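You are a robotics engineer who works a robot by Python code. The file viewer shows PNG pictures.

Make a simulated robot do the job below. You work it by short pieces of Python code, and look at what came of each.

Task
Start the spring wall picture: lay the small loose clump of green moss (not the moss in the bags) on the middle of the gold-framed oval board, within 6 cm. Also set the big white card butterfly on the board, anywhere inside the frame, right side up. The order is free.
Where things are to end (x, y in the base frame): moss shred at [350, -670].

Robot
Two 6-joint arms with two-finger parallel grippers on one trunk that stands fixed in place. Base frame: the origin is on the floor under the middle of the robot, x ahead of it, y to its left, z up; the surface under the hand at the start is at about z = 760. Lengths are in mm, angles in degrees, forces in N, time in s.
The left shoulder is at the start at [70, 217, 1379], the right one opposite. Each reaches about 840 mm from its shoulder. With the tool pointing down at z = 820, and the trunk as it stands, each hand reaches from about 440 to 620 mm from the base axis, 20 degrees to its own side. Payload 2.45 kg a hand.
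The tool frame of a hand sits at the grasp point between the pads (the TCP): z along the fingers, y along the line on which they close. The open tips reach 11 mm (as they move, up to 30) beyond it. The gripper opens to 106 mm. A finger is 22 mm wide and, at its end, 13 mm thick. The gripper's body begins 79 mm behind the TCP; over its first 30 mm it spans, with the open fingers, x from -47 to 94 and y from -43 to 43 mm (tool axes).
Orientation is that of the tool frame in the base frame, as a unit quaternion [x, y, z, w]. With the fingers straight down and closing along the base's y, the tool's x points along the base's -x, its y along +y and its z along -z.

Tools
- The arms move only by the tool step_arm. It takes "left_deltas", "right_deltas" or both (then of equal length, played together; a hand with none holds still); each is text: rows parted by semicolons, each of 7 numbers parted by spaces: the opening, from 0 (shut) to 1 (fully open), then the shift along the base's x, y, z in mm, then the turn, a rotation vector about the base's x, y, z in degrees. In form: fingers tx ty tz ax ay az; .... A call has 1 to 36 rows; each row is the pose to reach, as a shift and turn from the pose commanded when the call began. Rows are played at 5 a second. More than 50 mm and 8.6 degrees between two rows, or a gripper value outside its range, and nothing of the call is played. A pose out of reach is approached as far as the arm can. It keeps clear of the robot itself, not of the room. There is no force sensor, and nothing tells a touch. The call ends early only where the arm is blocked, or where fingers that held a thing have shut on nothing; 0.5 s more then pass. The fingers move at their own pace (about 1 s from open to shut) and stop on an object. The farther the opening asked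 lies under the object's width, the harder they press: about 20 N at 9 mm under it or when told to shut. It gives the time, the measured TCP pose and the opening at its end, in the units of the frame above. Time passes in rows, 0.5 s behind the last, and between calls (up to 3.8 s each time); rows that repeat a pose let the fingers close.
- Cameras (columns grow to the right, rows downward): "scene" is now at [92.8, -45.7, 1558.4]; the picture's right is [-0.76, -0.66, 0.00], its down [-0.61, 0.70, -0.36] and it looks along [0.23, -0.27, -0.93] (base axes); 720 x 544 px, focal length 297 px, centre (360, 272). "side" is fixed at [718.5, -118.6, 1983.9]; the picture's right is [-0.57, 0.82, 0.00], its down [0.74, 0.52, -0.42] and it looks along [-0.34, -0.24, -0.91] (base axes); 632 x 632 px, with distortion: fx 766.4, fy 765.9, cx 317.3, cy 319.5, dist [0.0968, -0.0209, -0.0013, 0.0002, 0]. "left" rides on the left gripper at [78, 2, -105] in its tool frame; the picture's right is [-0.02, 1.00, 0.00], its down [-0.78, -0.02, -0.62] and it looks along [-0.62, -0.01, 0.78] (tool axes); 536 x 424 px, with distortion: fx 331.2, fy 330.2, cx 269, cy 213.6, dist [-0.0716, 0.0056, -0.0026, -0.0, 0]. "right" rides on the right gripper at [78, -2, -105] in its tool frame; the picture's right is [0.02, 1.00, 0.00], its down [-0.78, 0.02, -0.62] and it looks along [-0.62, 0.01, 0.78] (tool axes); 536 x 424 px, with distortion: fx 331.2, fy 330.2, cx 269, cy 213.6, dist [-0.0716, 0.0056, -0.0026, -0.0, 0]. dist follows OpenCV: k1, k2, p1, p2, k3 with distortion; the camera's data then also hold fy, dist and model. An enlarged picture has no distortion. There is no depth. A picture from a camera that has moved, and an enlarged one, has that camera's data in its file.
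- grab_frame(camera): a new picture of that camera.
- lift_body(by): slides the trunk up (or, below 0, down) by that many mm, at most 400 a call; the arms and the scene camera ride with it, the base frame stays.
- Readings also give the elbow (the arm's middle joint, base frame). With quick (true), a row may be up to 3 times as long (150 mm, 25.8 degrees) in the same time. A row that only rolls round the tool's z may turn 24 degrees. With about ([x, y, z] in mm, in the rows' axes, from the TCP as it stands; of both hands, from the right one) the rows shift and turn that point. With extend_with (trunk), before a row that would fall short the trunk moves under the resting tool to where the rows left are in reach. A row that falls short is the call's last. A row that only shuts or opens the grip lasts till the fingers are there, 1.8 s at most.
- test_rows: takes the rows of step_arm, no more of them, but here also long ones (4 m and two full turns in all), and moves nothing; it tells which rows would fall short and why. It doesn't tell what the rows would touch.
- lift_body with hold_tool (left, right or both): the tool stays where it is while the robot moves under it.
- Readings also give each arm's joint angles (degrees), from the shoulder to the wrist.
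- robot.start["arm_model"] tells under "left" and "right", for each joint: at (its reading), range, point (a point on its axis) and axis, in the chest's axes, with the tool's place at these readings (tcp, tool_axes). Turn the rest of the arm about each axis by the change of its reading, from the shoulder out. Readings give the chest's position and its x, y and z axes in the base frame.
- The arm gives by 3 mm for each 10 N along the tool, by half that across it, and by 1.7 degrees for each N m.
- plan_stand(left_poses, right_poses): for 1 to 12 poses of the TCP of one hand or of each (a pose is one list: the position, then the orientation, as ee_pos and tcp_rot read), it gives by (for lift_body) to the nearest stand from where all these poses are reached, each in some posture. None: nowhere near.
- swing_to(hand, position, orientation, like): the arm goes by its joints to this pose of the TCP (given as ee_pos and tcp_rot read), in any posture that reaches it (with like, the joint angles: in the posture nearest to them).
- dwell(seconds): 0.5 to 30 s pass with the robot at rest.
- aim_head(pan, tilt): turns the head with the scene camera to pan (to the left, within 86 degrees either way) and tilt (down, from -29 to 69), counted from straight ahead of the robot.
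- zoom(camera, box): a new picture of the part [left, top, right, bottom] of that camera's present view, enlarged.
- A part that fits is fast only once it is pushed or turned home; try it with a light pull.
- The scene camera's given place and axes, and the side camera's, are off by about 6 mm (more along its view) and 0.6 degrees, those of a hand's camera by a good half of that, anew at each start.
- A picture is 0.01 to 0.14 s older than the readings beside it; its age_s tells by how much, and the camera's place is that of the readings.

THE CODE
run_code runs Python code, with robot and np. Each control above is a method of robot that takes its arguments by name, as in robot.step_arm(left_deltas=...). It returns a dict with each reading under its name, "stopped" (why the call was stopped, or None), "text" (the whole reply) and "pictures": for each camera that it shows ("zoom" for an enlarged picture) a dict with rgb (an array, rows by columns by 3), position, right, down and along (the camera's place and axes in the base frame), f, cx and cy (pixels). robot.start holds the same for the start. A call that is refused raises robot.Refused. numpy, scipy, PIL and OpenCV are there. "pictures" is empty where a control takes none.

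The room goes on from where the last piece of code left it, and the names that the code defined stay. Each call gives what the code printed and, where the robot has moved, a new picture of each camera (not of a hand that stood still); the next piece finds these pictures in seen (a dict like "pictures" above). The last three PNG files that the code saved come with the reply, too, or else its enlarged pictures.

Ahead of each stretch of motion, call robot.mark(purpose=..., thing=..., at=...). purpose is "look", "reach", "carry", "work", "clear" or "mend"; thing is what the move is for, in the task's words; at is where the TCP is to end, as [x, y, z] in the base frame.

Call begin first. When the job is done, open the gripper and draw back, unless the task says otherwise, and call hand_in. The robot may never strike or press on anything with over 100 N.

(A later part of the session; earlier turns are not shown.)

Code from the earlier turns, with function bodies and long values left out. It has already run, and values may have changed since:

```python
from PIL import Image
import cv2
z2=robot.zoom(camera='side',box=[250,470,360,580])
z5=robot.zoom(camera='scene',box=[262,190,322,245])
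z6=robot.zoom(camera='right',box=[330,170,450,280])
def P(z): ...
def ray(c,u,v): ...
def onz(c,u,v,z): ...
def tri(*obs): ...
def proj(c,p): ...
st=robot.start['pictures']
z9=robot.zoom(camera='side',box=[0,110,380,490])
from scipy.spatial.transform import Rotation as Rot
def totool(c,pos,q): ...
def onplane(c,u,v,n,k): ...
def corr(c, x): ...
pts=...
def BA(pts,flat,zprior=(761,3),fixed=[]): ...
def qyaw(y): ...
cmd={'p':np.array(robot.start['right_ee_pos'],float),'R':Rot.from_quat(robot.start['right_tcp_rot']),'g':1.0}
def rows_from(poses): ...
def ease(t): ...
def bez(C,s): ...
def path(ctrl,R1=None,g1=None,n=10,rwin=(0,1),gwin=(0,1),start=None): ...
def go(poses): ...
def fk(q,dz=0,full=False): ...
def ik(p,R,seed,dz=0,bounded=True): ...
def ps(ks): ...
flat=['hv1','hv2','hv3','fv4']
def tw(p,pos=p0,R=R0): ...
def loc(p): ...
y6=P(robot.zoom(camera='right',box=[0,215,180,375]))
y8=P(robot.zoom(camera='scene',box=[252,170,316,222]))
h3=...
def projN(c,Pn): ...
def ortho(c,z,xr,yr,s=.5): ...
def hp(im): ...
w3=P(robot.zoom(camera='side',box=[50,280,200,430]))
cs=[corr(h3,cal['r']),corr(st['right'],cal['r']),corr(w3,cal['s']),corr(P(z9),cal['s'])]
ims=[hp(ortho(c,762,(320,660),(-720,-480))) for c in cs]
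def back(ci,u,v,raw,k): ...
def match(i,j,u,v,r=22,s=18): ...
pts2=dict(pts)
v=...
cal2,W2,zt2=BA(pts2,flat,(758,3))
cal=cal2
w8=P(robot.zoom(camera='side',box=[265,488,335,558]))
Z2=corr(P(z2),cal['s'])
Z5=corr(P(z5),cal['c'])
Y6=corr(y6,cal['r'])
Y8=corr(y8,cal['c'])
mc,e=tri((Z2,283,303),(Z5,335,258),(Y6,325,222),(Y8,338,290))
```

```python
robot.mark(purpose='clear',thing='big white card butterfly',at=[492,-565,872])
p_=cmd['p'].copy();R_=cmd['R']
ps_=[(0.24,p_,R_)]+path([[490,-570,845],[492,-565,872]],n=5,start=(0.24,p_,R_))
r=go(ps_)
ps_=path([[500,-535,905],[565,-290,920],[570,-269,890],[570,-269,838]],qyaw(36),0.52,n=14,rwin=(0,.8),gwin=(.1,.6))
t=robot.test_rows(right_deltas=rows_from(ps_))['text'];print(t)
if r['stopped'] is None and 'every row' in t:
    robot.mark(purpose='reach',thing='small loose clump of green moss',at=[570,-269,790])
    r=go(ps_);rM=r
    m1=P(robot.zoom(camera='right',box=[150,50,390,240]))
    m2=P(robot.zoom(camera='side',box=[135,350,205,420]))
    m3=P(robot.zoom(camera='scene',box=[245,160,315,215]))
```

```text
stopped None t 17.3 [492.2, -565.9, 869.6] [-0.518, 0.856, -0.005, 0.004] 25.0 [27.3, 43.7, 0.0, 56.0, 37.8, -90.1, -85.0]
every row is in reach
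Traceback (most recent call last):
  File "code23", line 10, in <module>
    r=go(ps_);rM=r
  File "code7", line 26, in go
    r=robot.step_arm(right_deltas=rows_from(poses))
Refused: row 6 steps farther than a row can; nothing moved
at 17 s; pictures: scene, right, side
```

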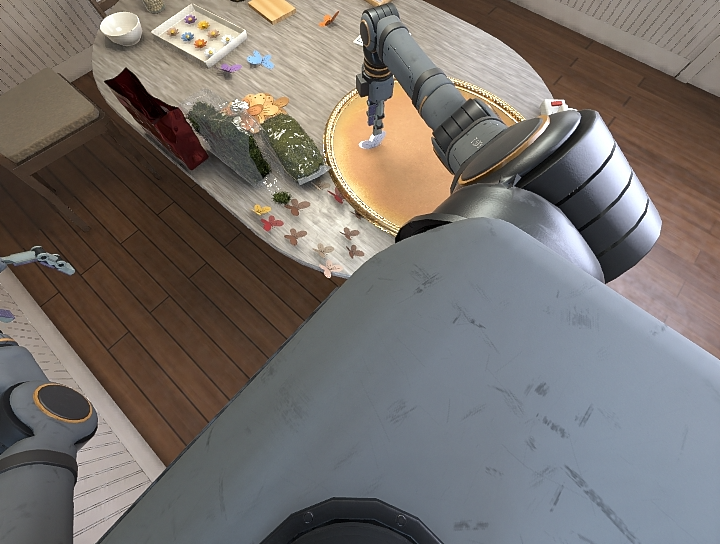

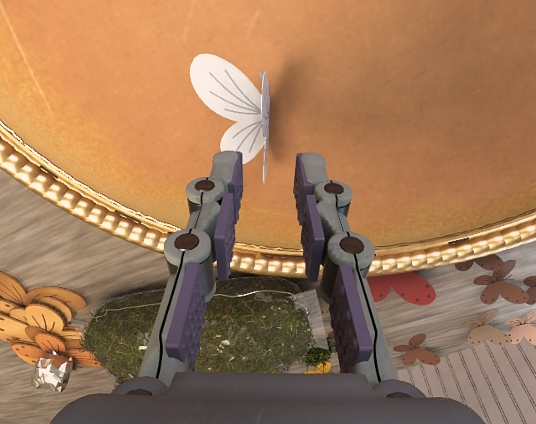

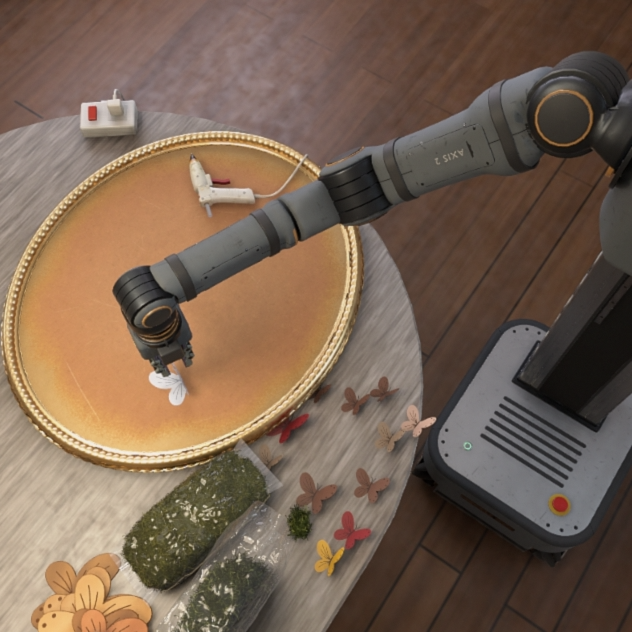

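```python
def maxstep(ps_):
    Pp=np.array([cmd['p']]+[p for g,p,R in ps_]);return np.linalg.norm(np.diff(Pp,axis=0),axis=1).max()
ps_=path([[500,-535,905],[565,-290,920],[570,-269,890],[570,-269,838]],qyaw(36),0.52,n=17,rwin=(0,.8),gwin=(.1,.6))
print(maxstep(ps_))
robot.mark(purpose='reach',thing='small loose clump of green moss',at=[570,-269,790])
r=go(ps_);rM=r
m1=P(robot.zoom(camera='right',box=[150,50,390,240]))
m2=P(robot.zoom(camera='side',box=[135,350,205,420]))
m3=P(robot.zoom(camera='scene',box=[245,160,315,215]))
```

```text
43.942119349746115
stopped None t 21.9 [570.4, -268.6, 836.8] [-0.312, 0.95, 0.0, 0.0] 54.2 [30.1, 6.6, 0.0, 67.5, 5.7, -97.6, -38.9]
at 22 s; pictures: scene, right, side, 068_zoom.png, 069_zoom.png, 070_zoom.png
```

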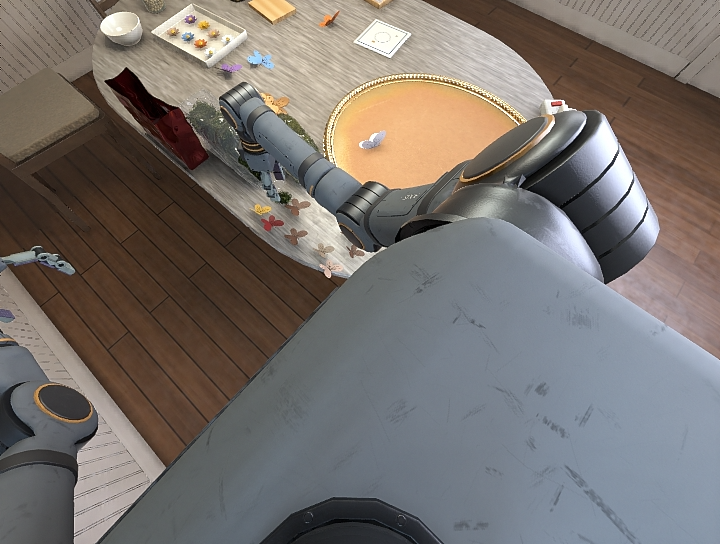

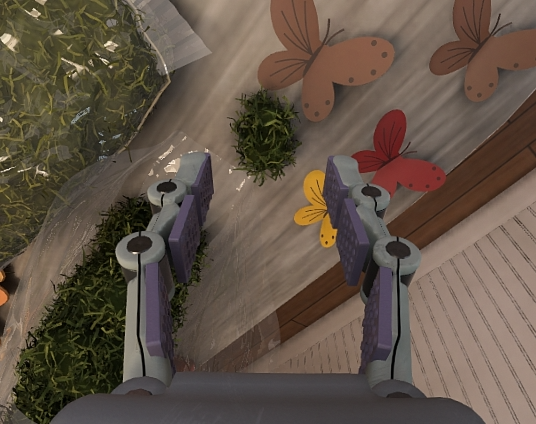

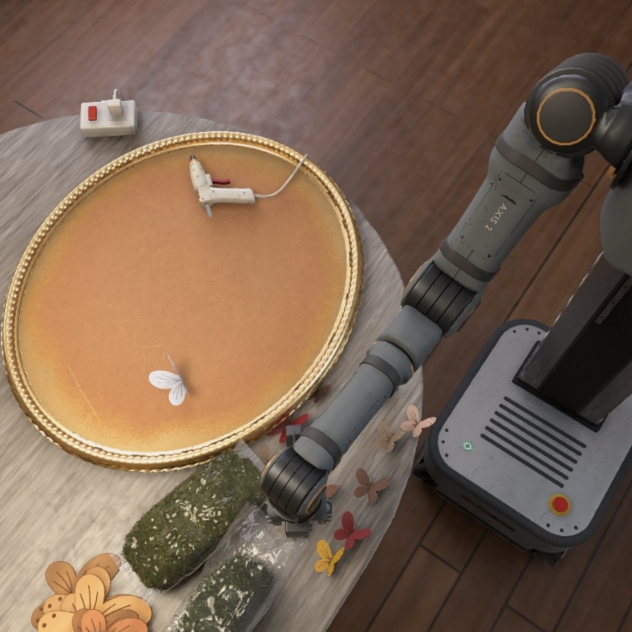

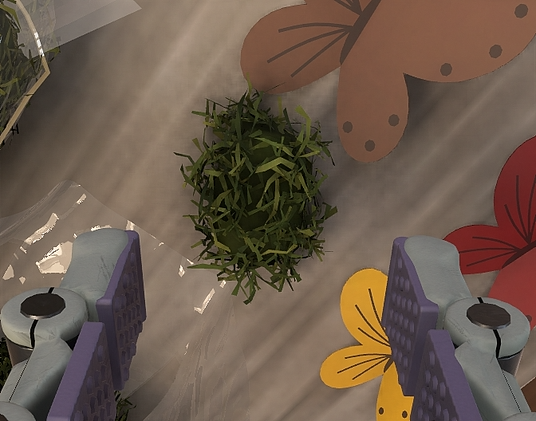

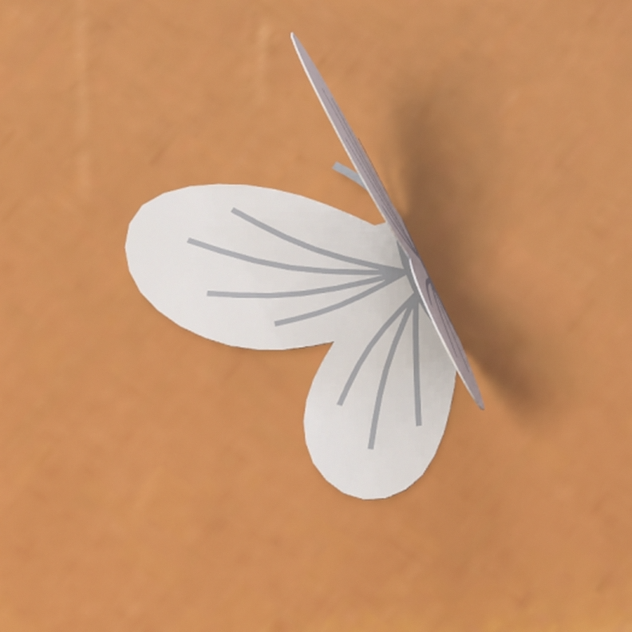

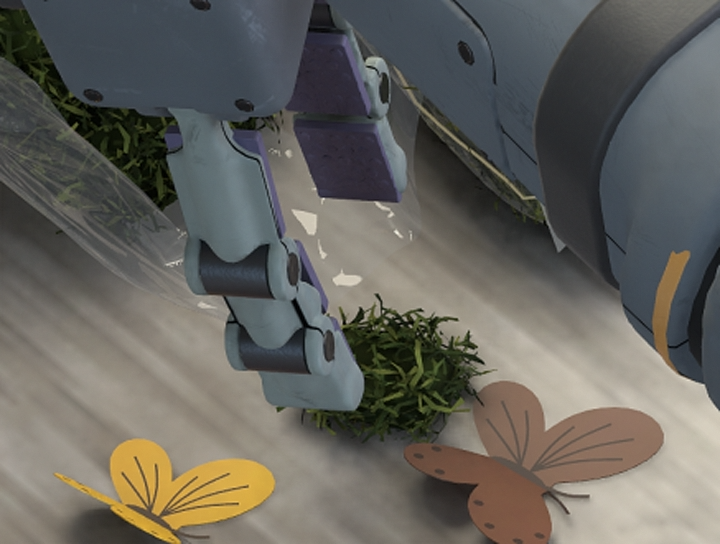

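```python
pts3=dict(pts2)
pts3['bd2']=pts3['bd2']+[('r',m1,347,127),('s',w8,437,197)]
pts3['bd3']=pts3['bd3']+[('r',m1,446,70),('s',w8,553,88)]
pts3['bd4']=[('r',m1,394,120),('s',w8,497,166)]
pts3['bv1']=[('r',m1,281,77),('s',w8,353,145),('s',P(z2),312,197)]
pts3['bv2']=[('r',m1,267,59),('s',w8,318,127),('s',P(z2),289,187)]
cal3,W3,zt3=BA(pts3,flat+['bv1','bv2'],(758,3))
M1=corr(m1,cal3['r'])
a=totool(M1,np.array(rM['right_ee_pos']),rM['right_tcp_rot'])
for uv in [(139,233),(394,239)]: print('tip',onplane(a,*uv,[1,0,0],10.3).round(1))
mc,e=tri((corr(P(z2),cal3['s']),283,303),(corr(P(z5),cal3['c']),335,258),(corr(y6,cal3['r']),325,222),(M1,257,192));print(mc,e)
print('moss in tool',Rot.from_quat(rM['right_tcp_rot']).inv().apply(mc-rM['right_ee_pos']))
im=np.ascontiguousarray(m1['rgb']).copy();Rm=qyaw(36).as_matrix()
for s in(-1,1):
    q=[proj(M1,np.array([mc[0],mc[1],761])+Rm@[x,s*y,0]) for x,y in[(-11,27),(11,27),(11,40),(-11,40)]]
    cv2.polylines(im,[np.int32(q)],True,(0,255,255),1)
Image.fromarray(im).resize((1072,842)).save('f.png')
```

```text
cost 84.03827189663994 271
[[ 2.63 -2.17 -5.22  0.52 -0.13 -0.23]
 [-3.19  0.53 -5.42 -0.32 -0.22  0.68]
 [-0.8   3.39  5.   -0.15 -0.02  0.14]] z 757.9 2.1
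pink [ 323.5 -200.2  755.7] [0.5 0.6 2.3] [0.5, 0.8, 1.1]
tan [ 371.9 -224.8  758.2] [0.5 0.5 2.3] [1.0, 1.2, 0.2]
br1 [ 455.7 -211.1  757.2] [0.5 0.6 2.3] [1.3, 1.0, 1.2]
br2 [ 353.  -304.5  760.2] [0.5 0.5 2.4] [2.4, 0.8, 2.4]
hv1 [ 451.9 -311.4  757.6] [0.3 0.3 2.1] [0.5, 1.5, 2.6, 1.9, 1.9]
hv2 [ 455.4 -301.5  758. ] [0.3 0.3 2.1] [0.3, 0.4, 1.2, 2.3, 2.3]
hv3 [ 446.9 -296.8  757.8] [0.3 0.4 2.1] [0.5, 0.7, 2.0, 2.5]
fv4 [ 446.5 -331.3  758. ] [0.3 0.3 2.1] [0.4, 0.6, 1.0, 1.2, 3.3, 2.1]
ant [ 415.5 -341.7  756.7] [0.3 0.3 2.1] [1.1, 1.3, 3.2, 1.4, 3.3, 3.4]
rh [ 439.5 -281.3  781.3] [0.7 0.6 2.4] [3.3, 2.2, 2.6, 3.0]
rf [ 403.3 -346.8  797. ] [0.7 0.7 2.6] [2.9, 4.9, 5.7]
notch [ 424.1 -309.8  777.7] [0.4 0.5 2.2] [1.4, 1.2]
rd1 [ 429.  -359.8  778.9] [0.3 0.3 2.1] [1.2, 1.2, 1.3, 4.3, 1.2, 1.2]
rd2 [ 431.  -354.2  785.9] [0.3 0.3 2.1] [1.0, 0.7, 1.7, 4.3, 0.7, 0.7]
rd3 [ 442.  -353.8  786.3] [0.3 0.3 2.1] [1.4, 3.6, 1.4, 5.0, 0.4, 1.0]
rd4 [ 452.6 -359.8  779.9] [0.3 0.3 2.1] [0.6, 0.3, 2.0, 3.5, 1.1]
rd6 [ 481.9 -364.4  775.6] [0.4 0.4 2.1] [2.1, 1.8, 0.1]
rd7 [ 482.  -370.3  767.4] [0.4 0.4 2.1] [0.3, 0.9, 0.7]
bd1 [ 497.8 -260.1  769.4] [0.4 0.4 2.1] [0.1, 1.0, 1.2]
bd2 [ 543.  -262.9  763.9] [0.3 0.4 2.1] [0.9, 2.1, 3.1, 1.2, 0.5, 1.0]
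bagcorner [ 544.2 -320.   793.3] [0.4 0.5 2.1] [2.8, 2.1, 0.9, 7.3]
bd3 [ 517.3 -256.2  771. ] [0.3 0.4 2.1] [0.6, 2.9, 0.7, 2.0, 0.3]
board0 [ 396.7 -550.7  767.5] [0.7 0.8 2.5] [0.4, 0.7, 0.1]
board1 [ 420.9 -514.6  767.4] [0.7 0.9 2.5] [0.4, 0.5, 0.3]
board2 [ 471.7 -615.9  767.8] [0.7 0.6 2.9] [0.3, 0.6, 0.2]
board3 [ 430.5 -590.1  767.7] [0.6 0.7 2.7] [0.4, 0.5, 0.5]
board4 [ 515.2 -633.9  768.6] [1.1 0.7 3.3] [0.0, 0.0]
board5 [ 581.2 -583.   767.9] [1.1 0.8 2.6] [0.2, 0.5, 0.2]
board6 [ 566.1 -641.3  768.6] [1.3 0.7 2.9] [0.1, 0.3]
board7 [ 614.7 -617.1  768.5] [1.4 0.8 2.6] [0.0, 0.0]
bd4 [ 533.6 -256.8  769.7] [0.3 0.4 2.2] [0.5, 0.3]
bv1 [ 543.4 -281.1  758. ] [0.3 0.4 2.1] [9.1, 1.3, 1.9]
bv2 [ 544.  -287.9  757.7] [0.3 0.3 2.1] [0.9, 0.3, 1.6]
tip [ 10.3 -26.3  29. ]
tip [10.3 27.9 29. ]
[ 571.7 -270.1  764.6] [0.2, 0.5, 0.2, 0.8]
moss in tool [-0.15752737 -1.97868267 72.2       ]
at 22 s; pictures: f.png
```

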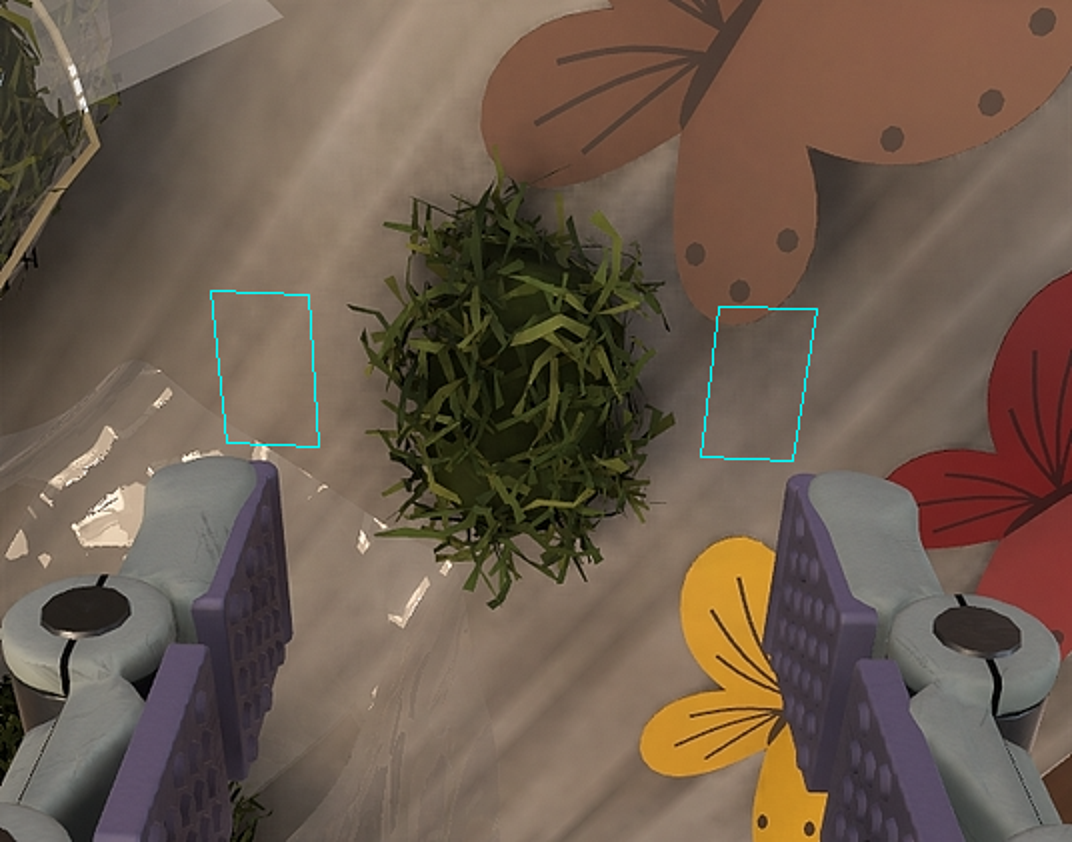

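```python
al=np.array([np.cos(np.radians(36)),np.sin(np.radians(36)),0])
Gm=np.array([mc[0]-.2,mc[1]-.4,790.5])+3*al
ps_=path([[Gm[0],Gm[1],825],[Gm[0],Gm[1],810],Gm],qyaw(31),0.45,n=8,rwin=(0,.55),gwin=(0,.2))
robot.mark(purpose='reach',thing='small loose clump of green moss',at=Gm.round(1).tolist())
r=go(ps_)
n1=P(robot.zoom(camera='right',box=[160,90,380,270]))
if r['stopped'] is None and abs(r['right_ee_pos'][2]-790)<2.5:
    r=go([(0.19,cmd['p'],cmd['R'])]*2);rK=r
    n2=P(robot.zoom(camera='right',box=[160,90,380,270]))
    n3=P(robot.zoom(camera='scene',box=[250,170,310,215]))
```

```text
stopped None t 24.0 [573.8, -267.7, 790.0] [-0.268, 0.963, -0.001, 0.0] 47.9 [31.3, 6.0, 0.0, 57.3, 5.0, -88.5, -34.3]
stopped None t 29.9 [573.4, -267.8, 789.6] [-0.268, 0.963, -0.001, 0.0] 20.0 [31.3, 6.0, 0.0, 57.2, 5.0, -88.5, -34.3]
at 30 s; pictures: scene, right, side, 073_zoom.png, 075_zoom.png, 076_zoom.png
```

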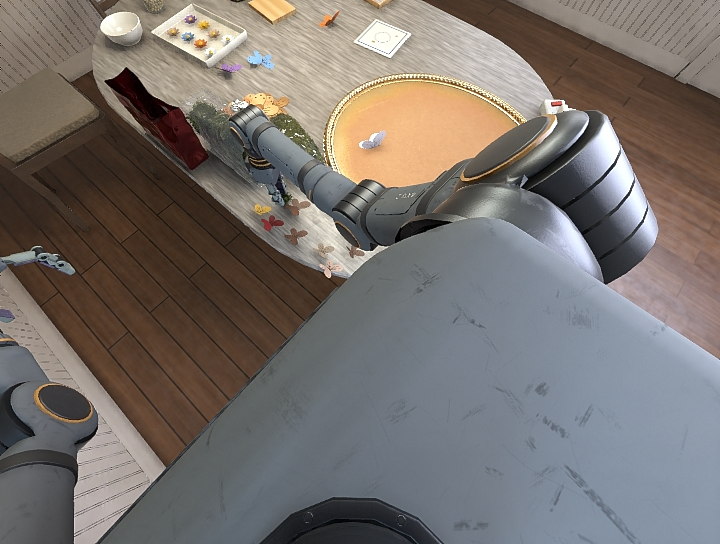

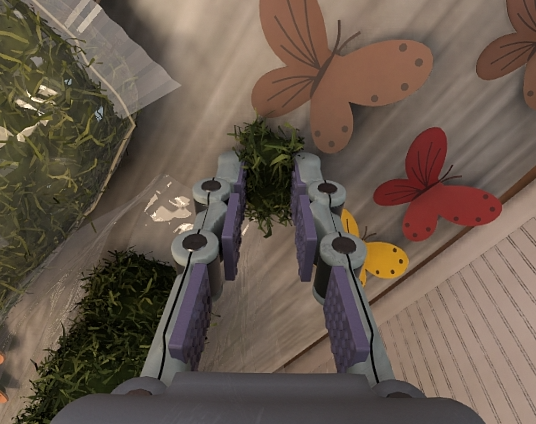

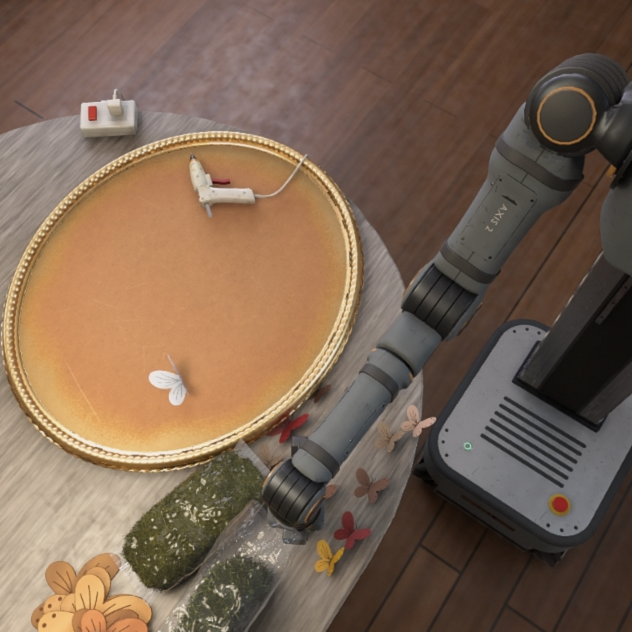

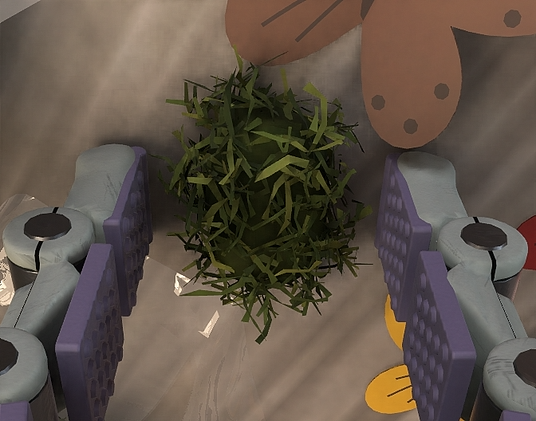

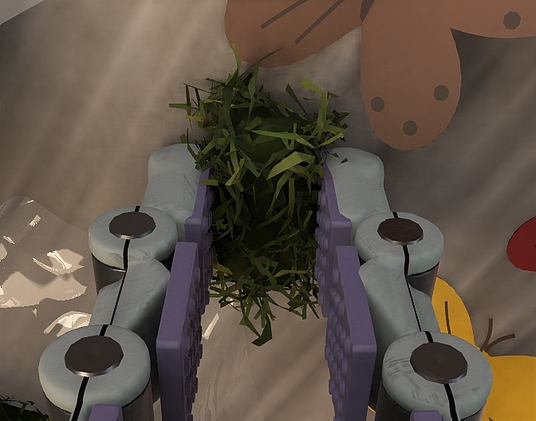

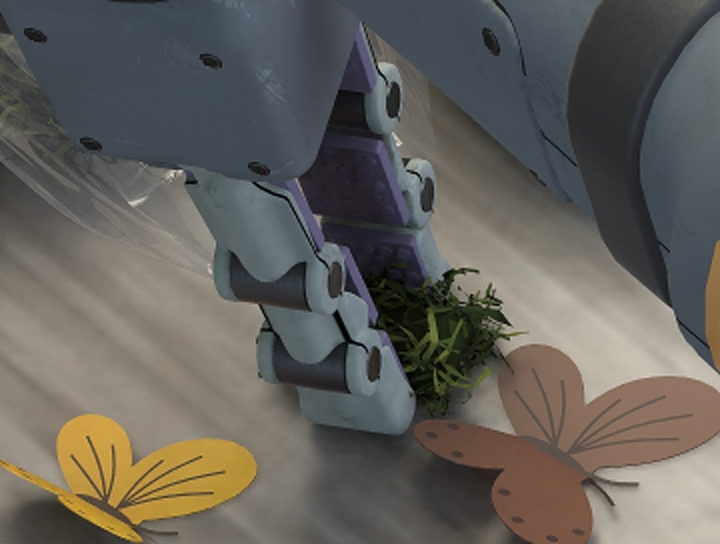

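```python
robot.mark(purpose='carry',thing='small loose clump of green moss',at=[350,-670,800])
r=go(path([[Gm[0],Gm[1],830],[Gm[0]-4,Gm[1]-2,860]],g1=0.155,n=6,gwin=(0,.1)))
n4=P(robot.zoom(camera='right',box=[160,90,380,270]))
ps_=path([[540,-295,895],[420,-500,890],[352,-665,885],[350,-670,855],[350,-670,801]],qyaw(10),n=24,rwin=(0,.8))
print(maxstep(ps_),robot.test_rows(right_deltas=rows_from(ps_))['text'])
q=r['right_joint angles']
for g,p,R in ps_:
    q,e=ik(p,R,q,-95);print(p.round(),q.round(),round(e,1))
```

```text
stopped None t 31.6 [571.3, -271.4, 860.1] [-0.268, 0.963, 0.0, -0.001] 15.8 [30.5, 7.2, 0.0, 70.7, 6.3, -101.2, -33.5]
47.5714029933079 every row is in reach
[ 569. -271.  861.] [  31.    7.    0.   70.    6. -101.  -33.] 0.0
[ 567. -273.  863.] [  31.    8.    0.   71.    7. -102.  -33.] 0.0
[ 563. -278.  866.] [  30.    8.    0.   73.    7. -102.  -32.] 0.0
[ 556. -286.  870.] [  29.   10.    0.   75.    9. -104.  -31.] 0.0
[ 546. -300.  874.] [  27.   12.    0.   78.   11. -105.  -30.] 0.0
[ 533. -321.  878.] [  24.   16.    0.   81.   15. -106.  -29.] 0.0
[ 516. -348.  881.] [  21.   21.    0.   84.   21. -106.  -27.] 0.0
[ 496. -382.  884.] [  18.   29.    0.   87.   28. -105.  -25.] 0.0
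[ 474. -421.  885.] [  13.   37.    0.   88.   37. -102.  -23.] 0.0
[ 451. -462.  885.] [  8.  46.   0.  88.  46. -97. -21.] 0.0
[ 429. -504.  883.] [  3.  55.   0.  86.  55. -90. -22.] 0.0
[ 409. -544.  880.] [ -2.  62.   0.  82.  62. -84. -23.] 0.0
[ 392. -580.  875.] [ -5.  66.   0.  77.  68. -80. -27.] 0.0
[ 378. -609.  869.] [ -7.  68.   0.  72.  71. -77. -30.] 0.0
[ 367. -632.  862.] [ -6.  67.   0.  67.  71. -76. -34.] 0.0
[ 360. -648.  854.] [ -4.  66.   0.  62.  70. -76. -37.] 0.0
[ 355. -658.  845.] [ -1.  64.   0.  58.  68. -76. -40.] 0.0
[ 352. -665.  835.] [  1.  62.   0.  55.  66. -75. -42.] 0.0
[ 351. -668.  826.] [  3.  60.   0.  52.  64. -75. -44.] 0.0
[ 350. -669.  818.] [  5.  59.   0.  50.  62. -75. -45.] 0.0
[ 350. -670.  811.] [  6.  58.   0.  48.  61. -74. -46.] 0.0
[ 350. -670.  806.] [  7.  57.   0.  47.  60. -74. -47.] 0.0
[ 350. -670.  802.] [  8.  56.   0.  46.  59. -74. -47.] 0.0
[ 350. -670.  801.] [  8.  56.   0.  45.  59. -74. -48.] 0.0
at 32 s; pictures: scene, right, side, 079_zoom.png
```

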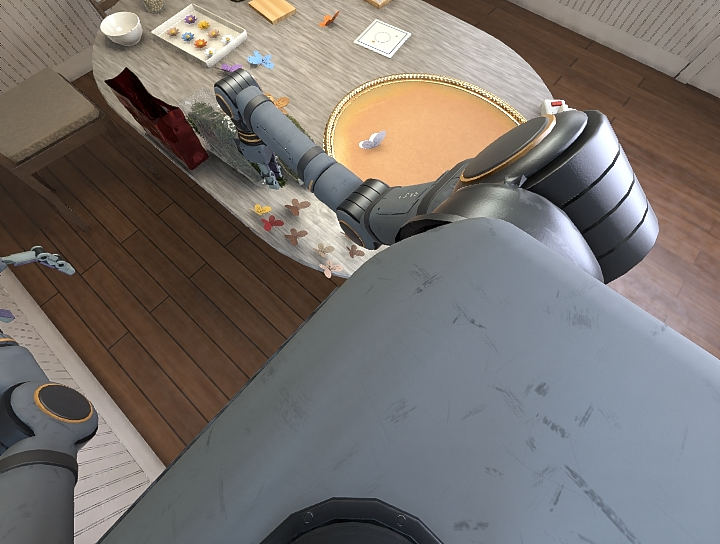

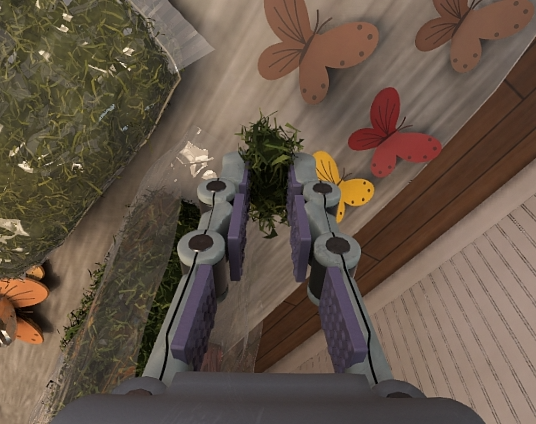

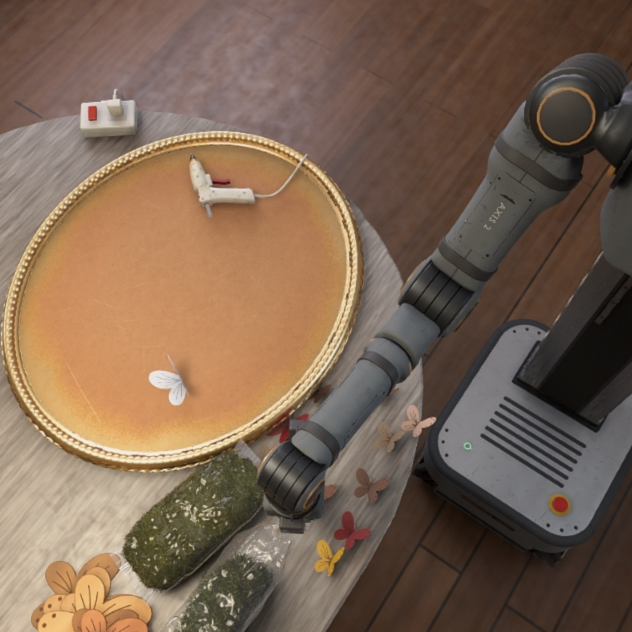

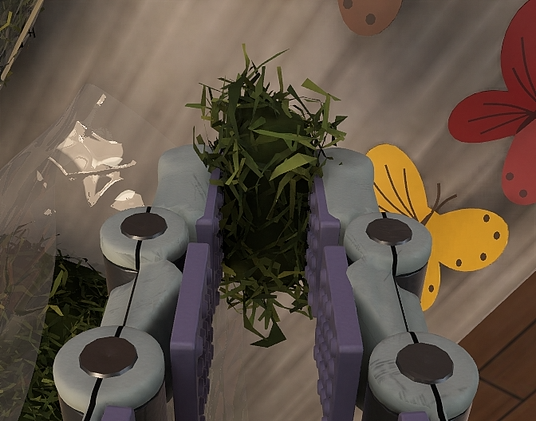

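```python
T=[352,-669,800]
ps_=path([[540,-295,900],[420,-500,890],[354,-664,885],[T[0],T[1],855],T],n=25)
t=robot.test_rows(right_deltas=rows_from(ps_))['text'];print(maxstep(ps_),t)
if 'every row' in t:
    robot.mark(purpose='carry',thing='small loose clump of green moss',at=T)
    r=go(ps_)
    n5=P(robot.zoom(camera='right',box=[160,90,380,270]))
    n6=P(robot.zoom(camera='side',box=[150,245,230,325]))
```

```text
45.82956455777395 every row is in reach
stopped None t 37.8 [353.6, -670.9, 799.0] [-0.268, 0.963, 0.0, -0.001] 15.8 [8.2, 56.2, 0.0, 45.5, 59.1, -73.4, -68.5]
at 38 s; pictures: scene, right, side, 084_zoom.png, 085_zoom.png
```

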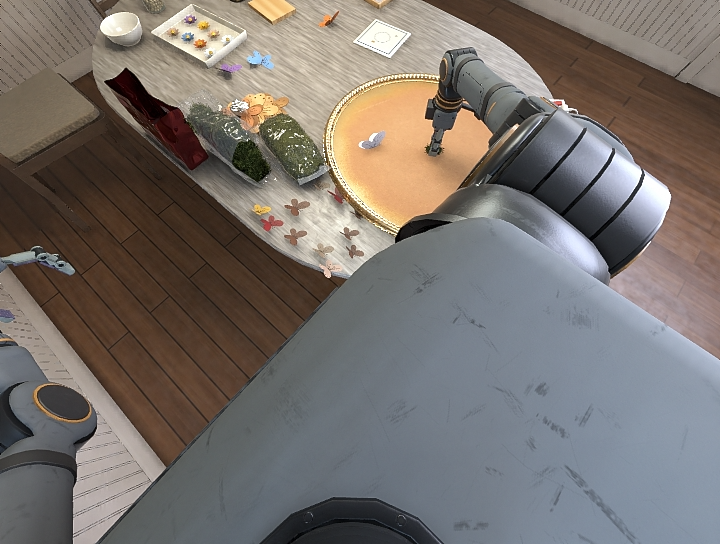

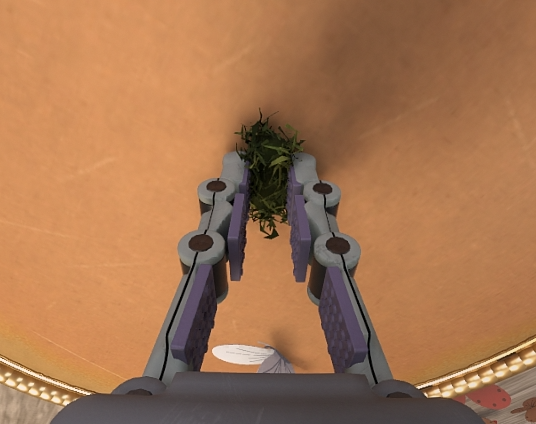

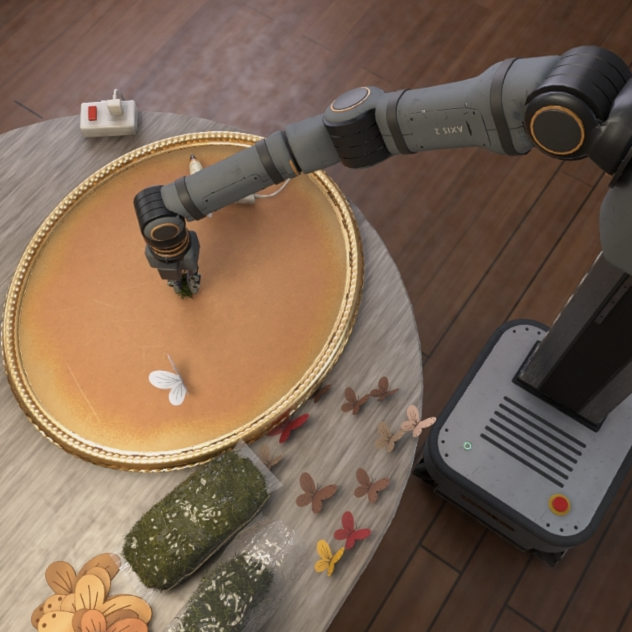

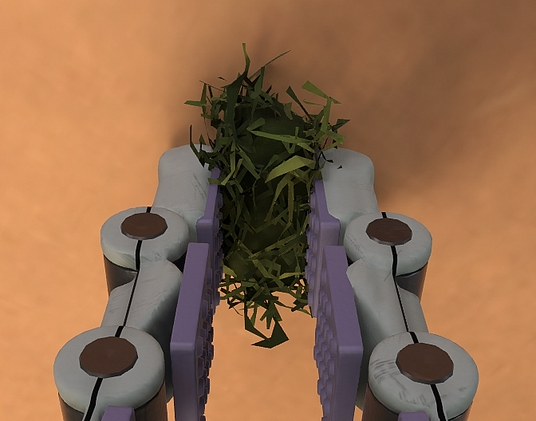

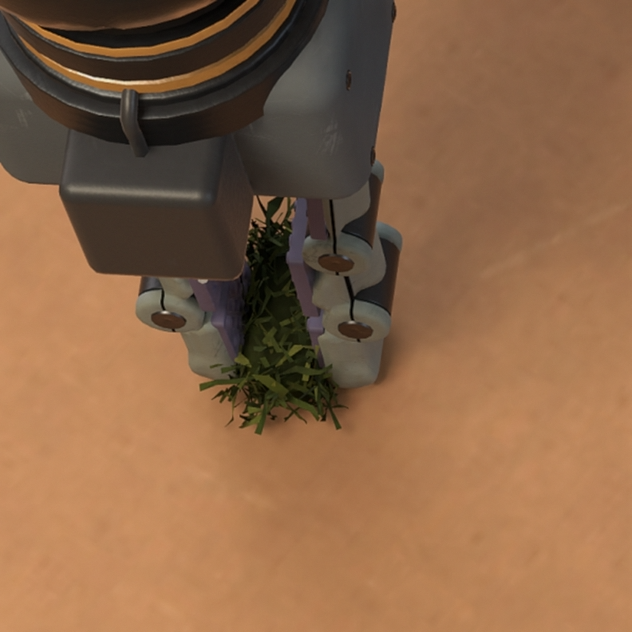

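```python
p_=cmd['p'].copy();R_=cmd['R']
for E in ([375,-660,915],[390,-650,915],[400,-650,905]):
    ps_=[(0.5,p_,R_)]+path([[T[0],T[1],860],E],g1=1.0,n=8,gwin=(0.1,.8),start=(0.5,p_,R_))
    t=robot.test_rows(right_deltas=rows_from(ps_))['text'];q,e=ik(np.array(E,float),R_,r['right_joint angles'],-95);print(E,t,q.round(),e)
    if 'every row' in t and q[1]<78: break
if 'every row' in t:
    robot.mark(purpose='clear',thing='small loose clump of green moss',at=E)
    r=go(ps_)
    f1=P(robot.zoom(camera='side',box=[0,110,380,490]))
    f2=P(robot.zoom(camera='side',box=[250,470,360,580]))
    fs=robot.grab_frame(camera='side')['pictures']['side']
    a=st['side']['rgb'][360:632,20:450];b=fs['rgb'][360:632,20:450]
    Image.fromarray(np.vstack([a,b])).resize((860,1088),Image.LANCZOS).save('cmp.png')
    Image.fromarray(np.hstack([P(z2)['rgb'],f2['rgb']])).save('cmp2.png')
    Image.fromarray(f1['rgb']).save('board.png')
```

```text
[375, -660, 915] every row is in reach [ -0.  71.   0.  63.  73. -82. -56.] 1.1930878327840393e-13
stopped None t 41.3 [376.5, -662.2, 914.4] [-0.269, 0.963, -0.002, -0.002] 105.7 [-1.5, 72.2, 0.0, 64.2, 74.3, -80.8, -55.9]
at 41 s; pictures: scene, right, side, cmp.png, cmp2.png, board.png
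```

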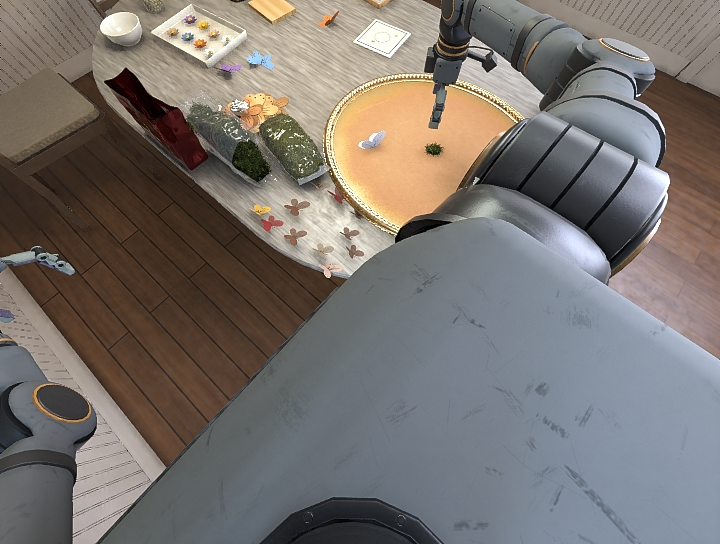

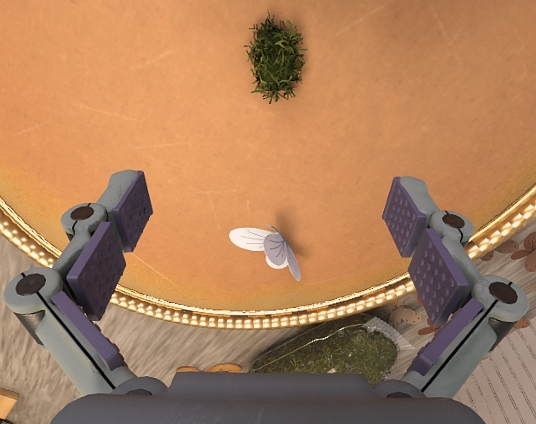

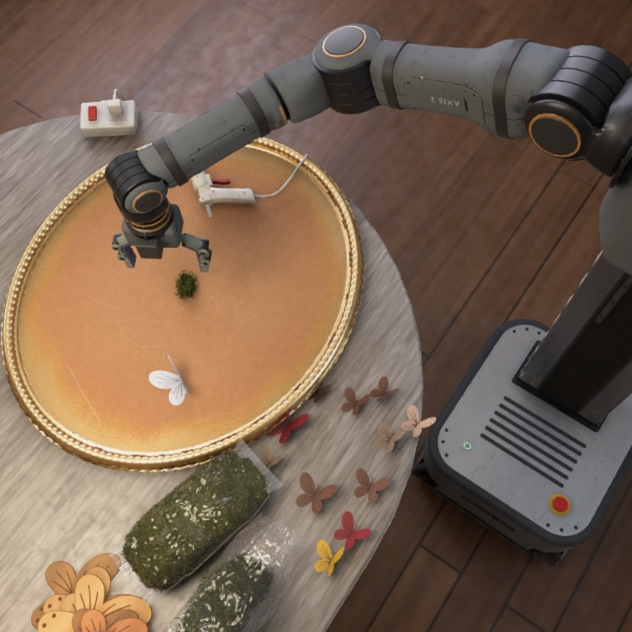

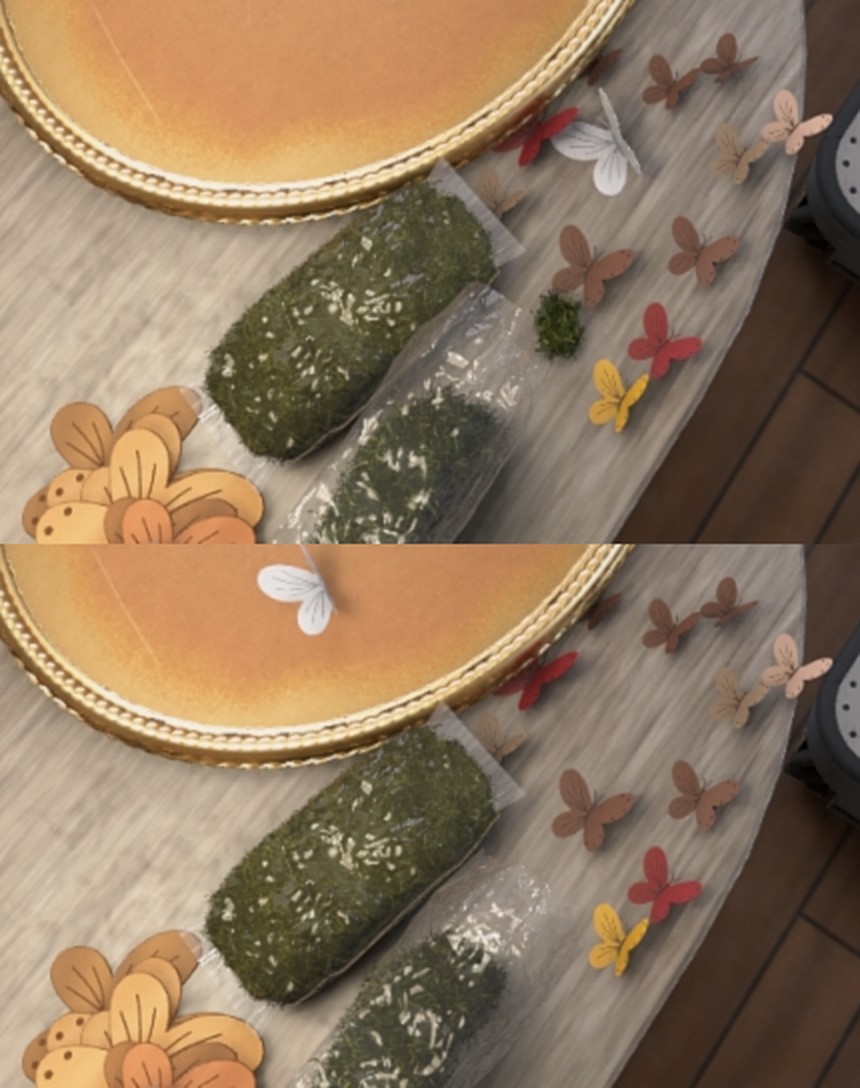

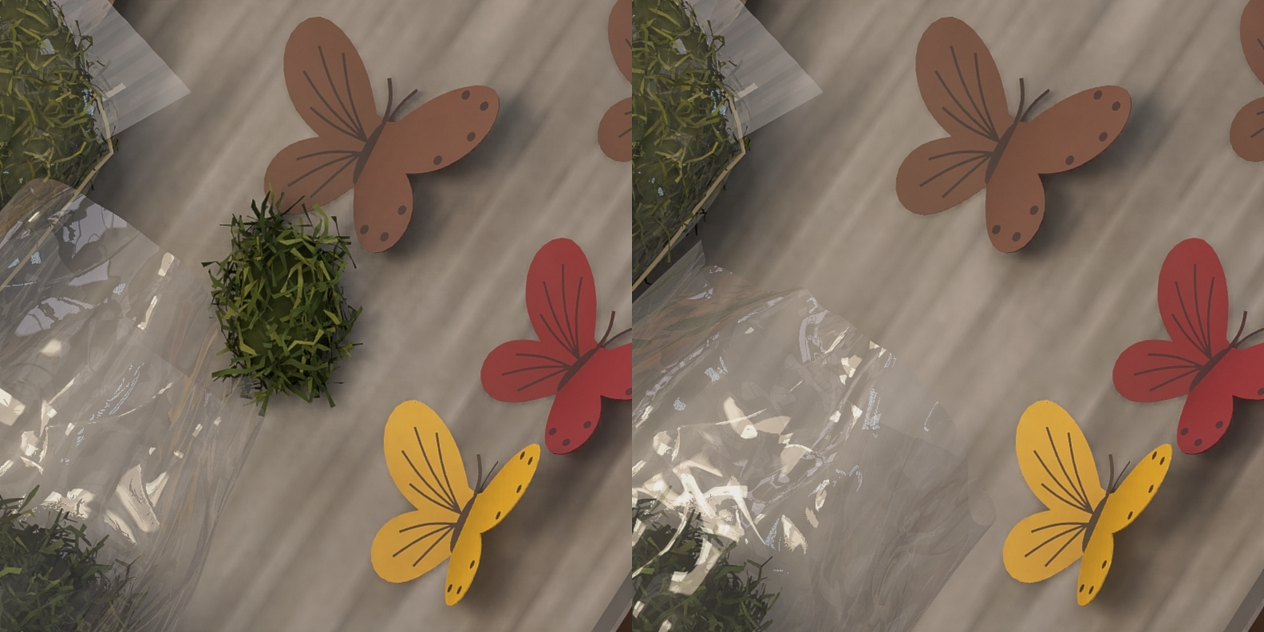

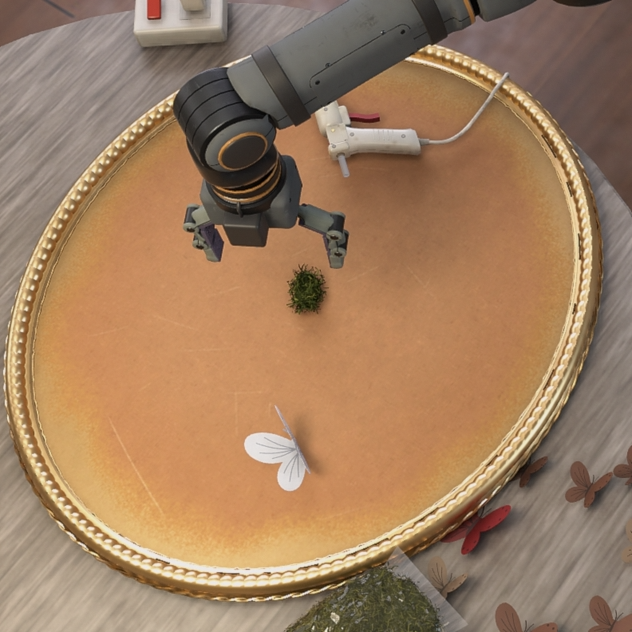

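```python
F1=corr(f1,cal3['s']);H=corr(seen['right'],cal3['r'])
pm,e=tri((F1,306,289),(H,275,57));print('moss',pm,e,np.hypot(pm[0]-350,pm[1]+670))
print('butterfly',onz(F1,296,450,768))
g1=P(robot.zoom(camera='scene',box=[252,170,316,222]))
Image.fromarray(np.hstack([y8['rgb'],g1['rgb']])).save('c1.png')
g2=P(robot.zoom(camera='scene',box=[170,80,340,210]))
o1=ortho(st['scene'],800,(500,950),(-560,-180),.7);o2=ortho(seen['scene'],800,(500,950),(-560,-180),.7)
Image.fromarray(np.hstack([o1,o2])).save('c2.png');Image.fromarray(g2['rgb']).save('c3.png')
```

```text
moss [ 347.6 -672.8  773.7] [0.2, 0.2] 3.6878177829171057
butterfly [ 494.53554474 -569.55772995  768.        ]
at 41 s; pictures: c1.png, c2.png, c3.png
```

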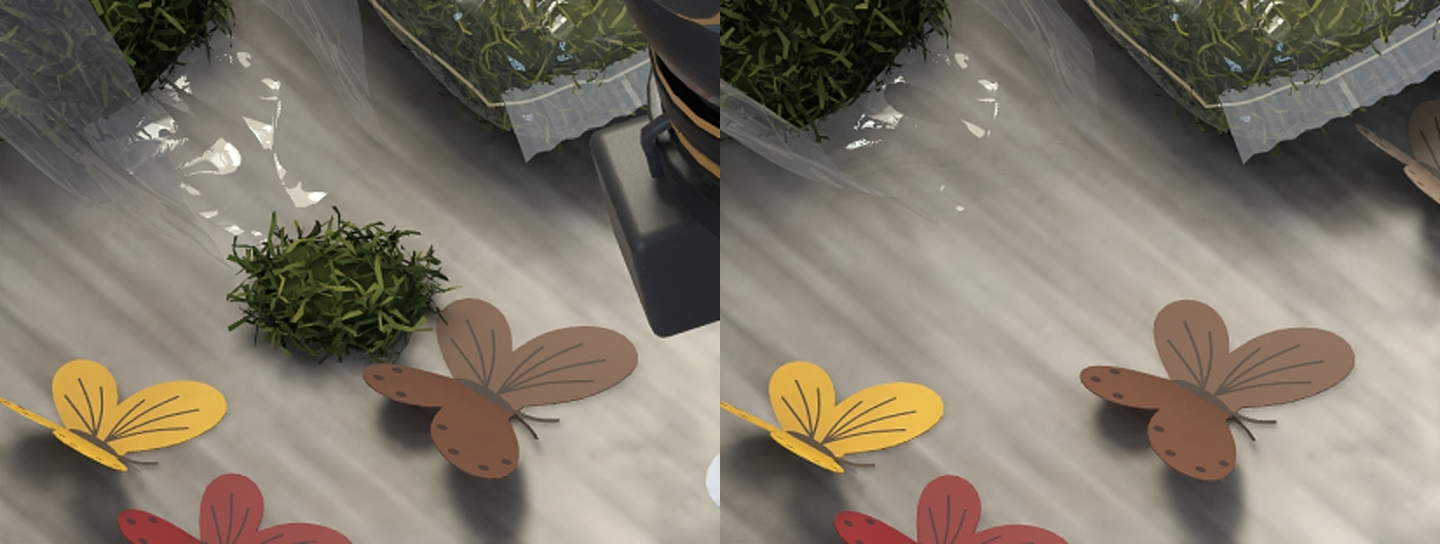

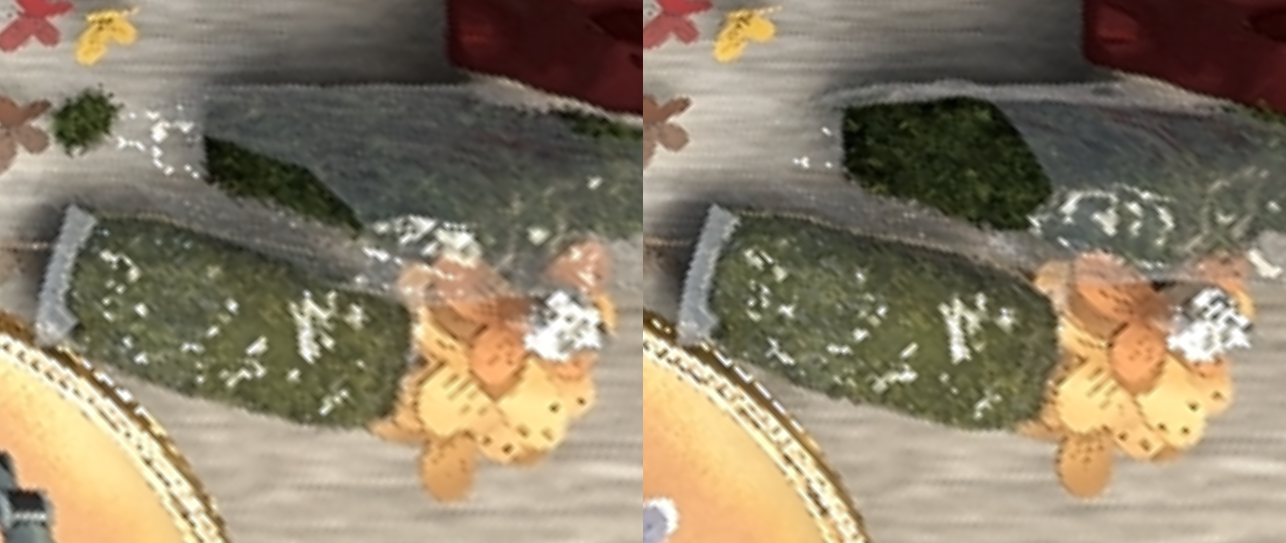

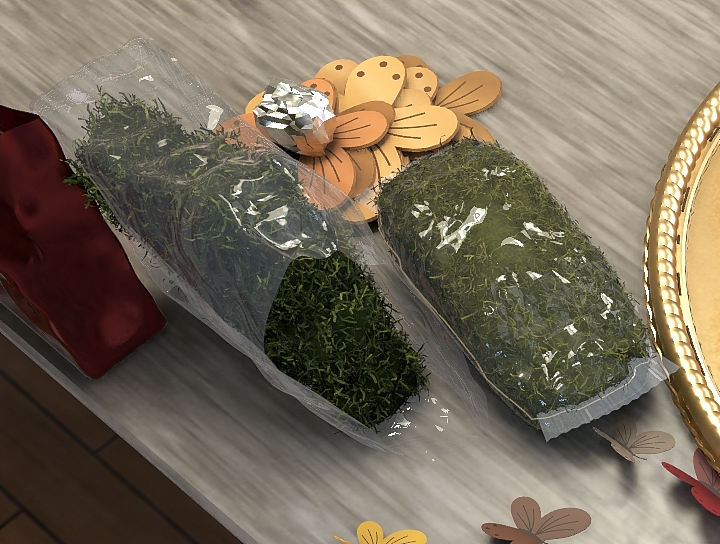

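Request:
hand_in()

```text
Handed in.
```

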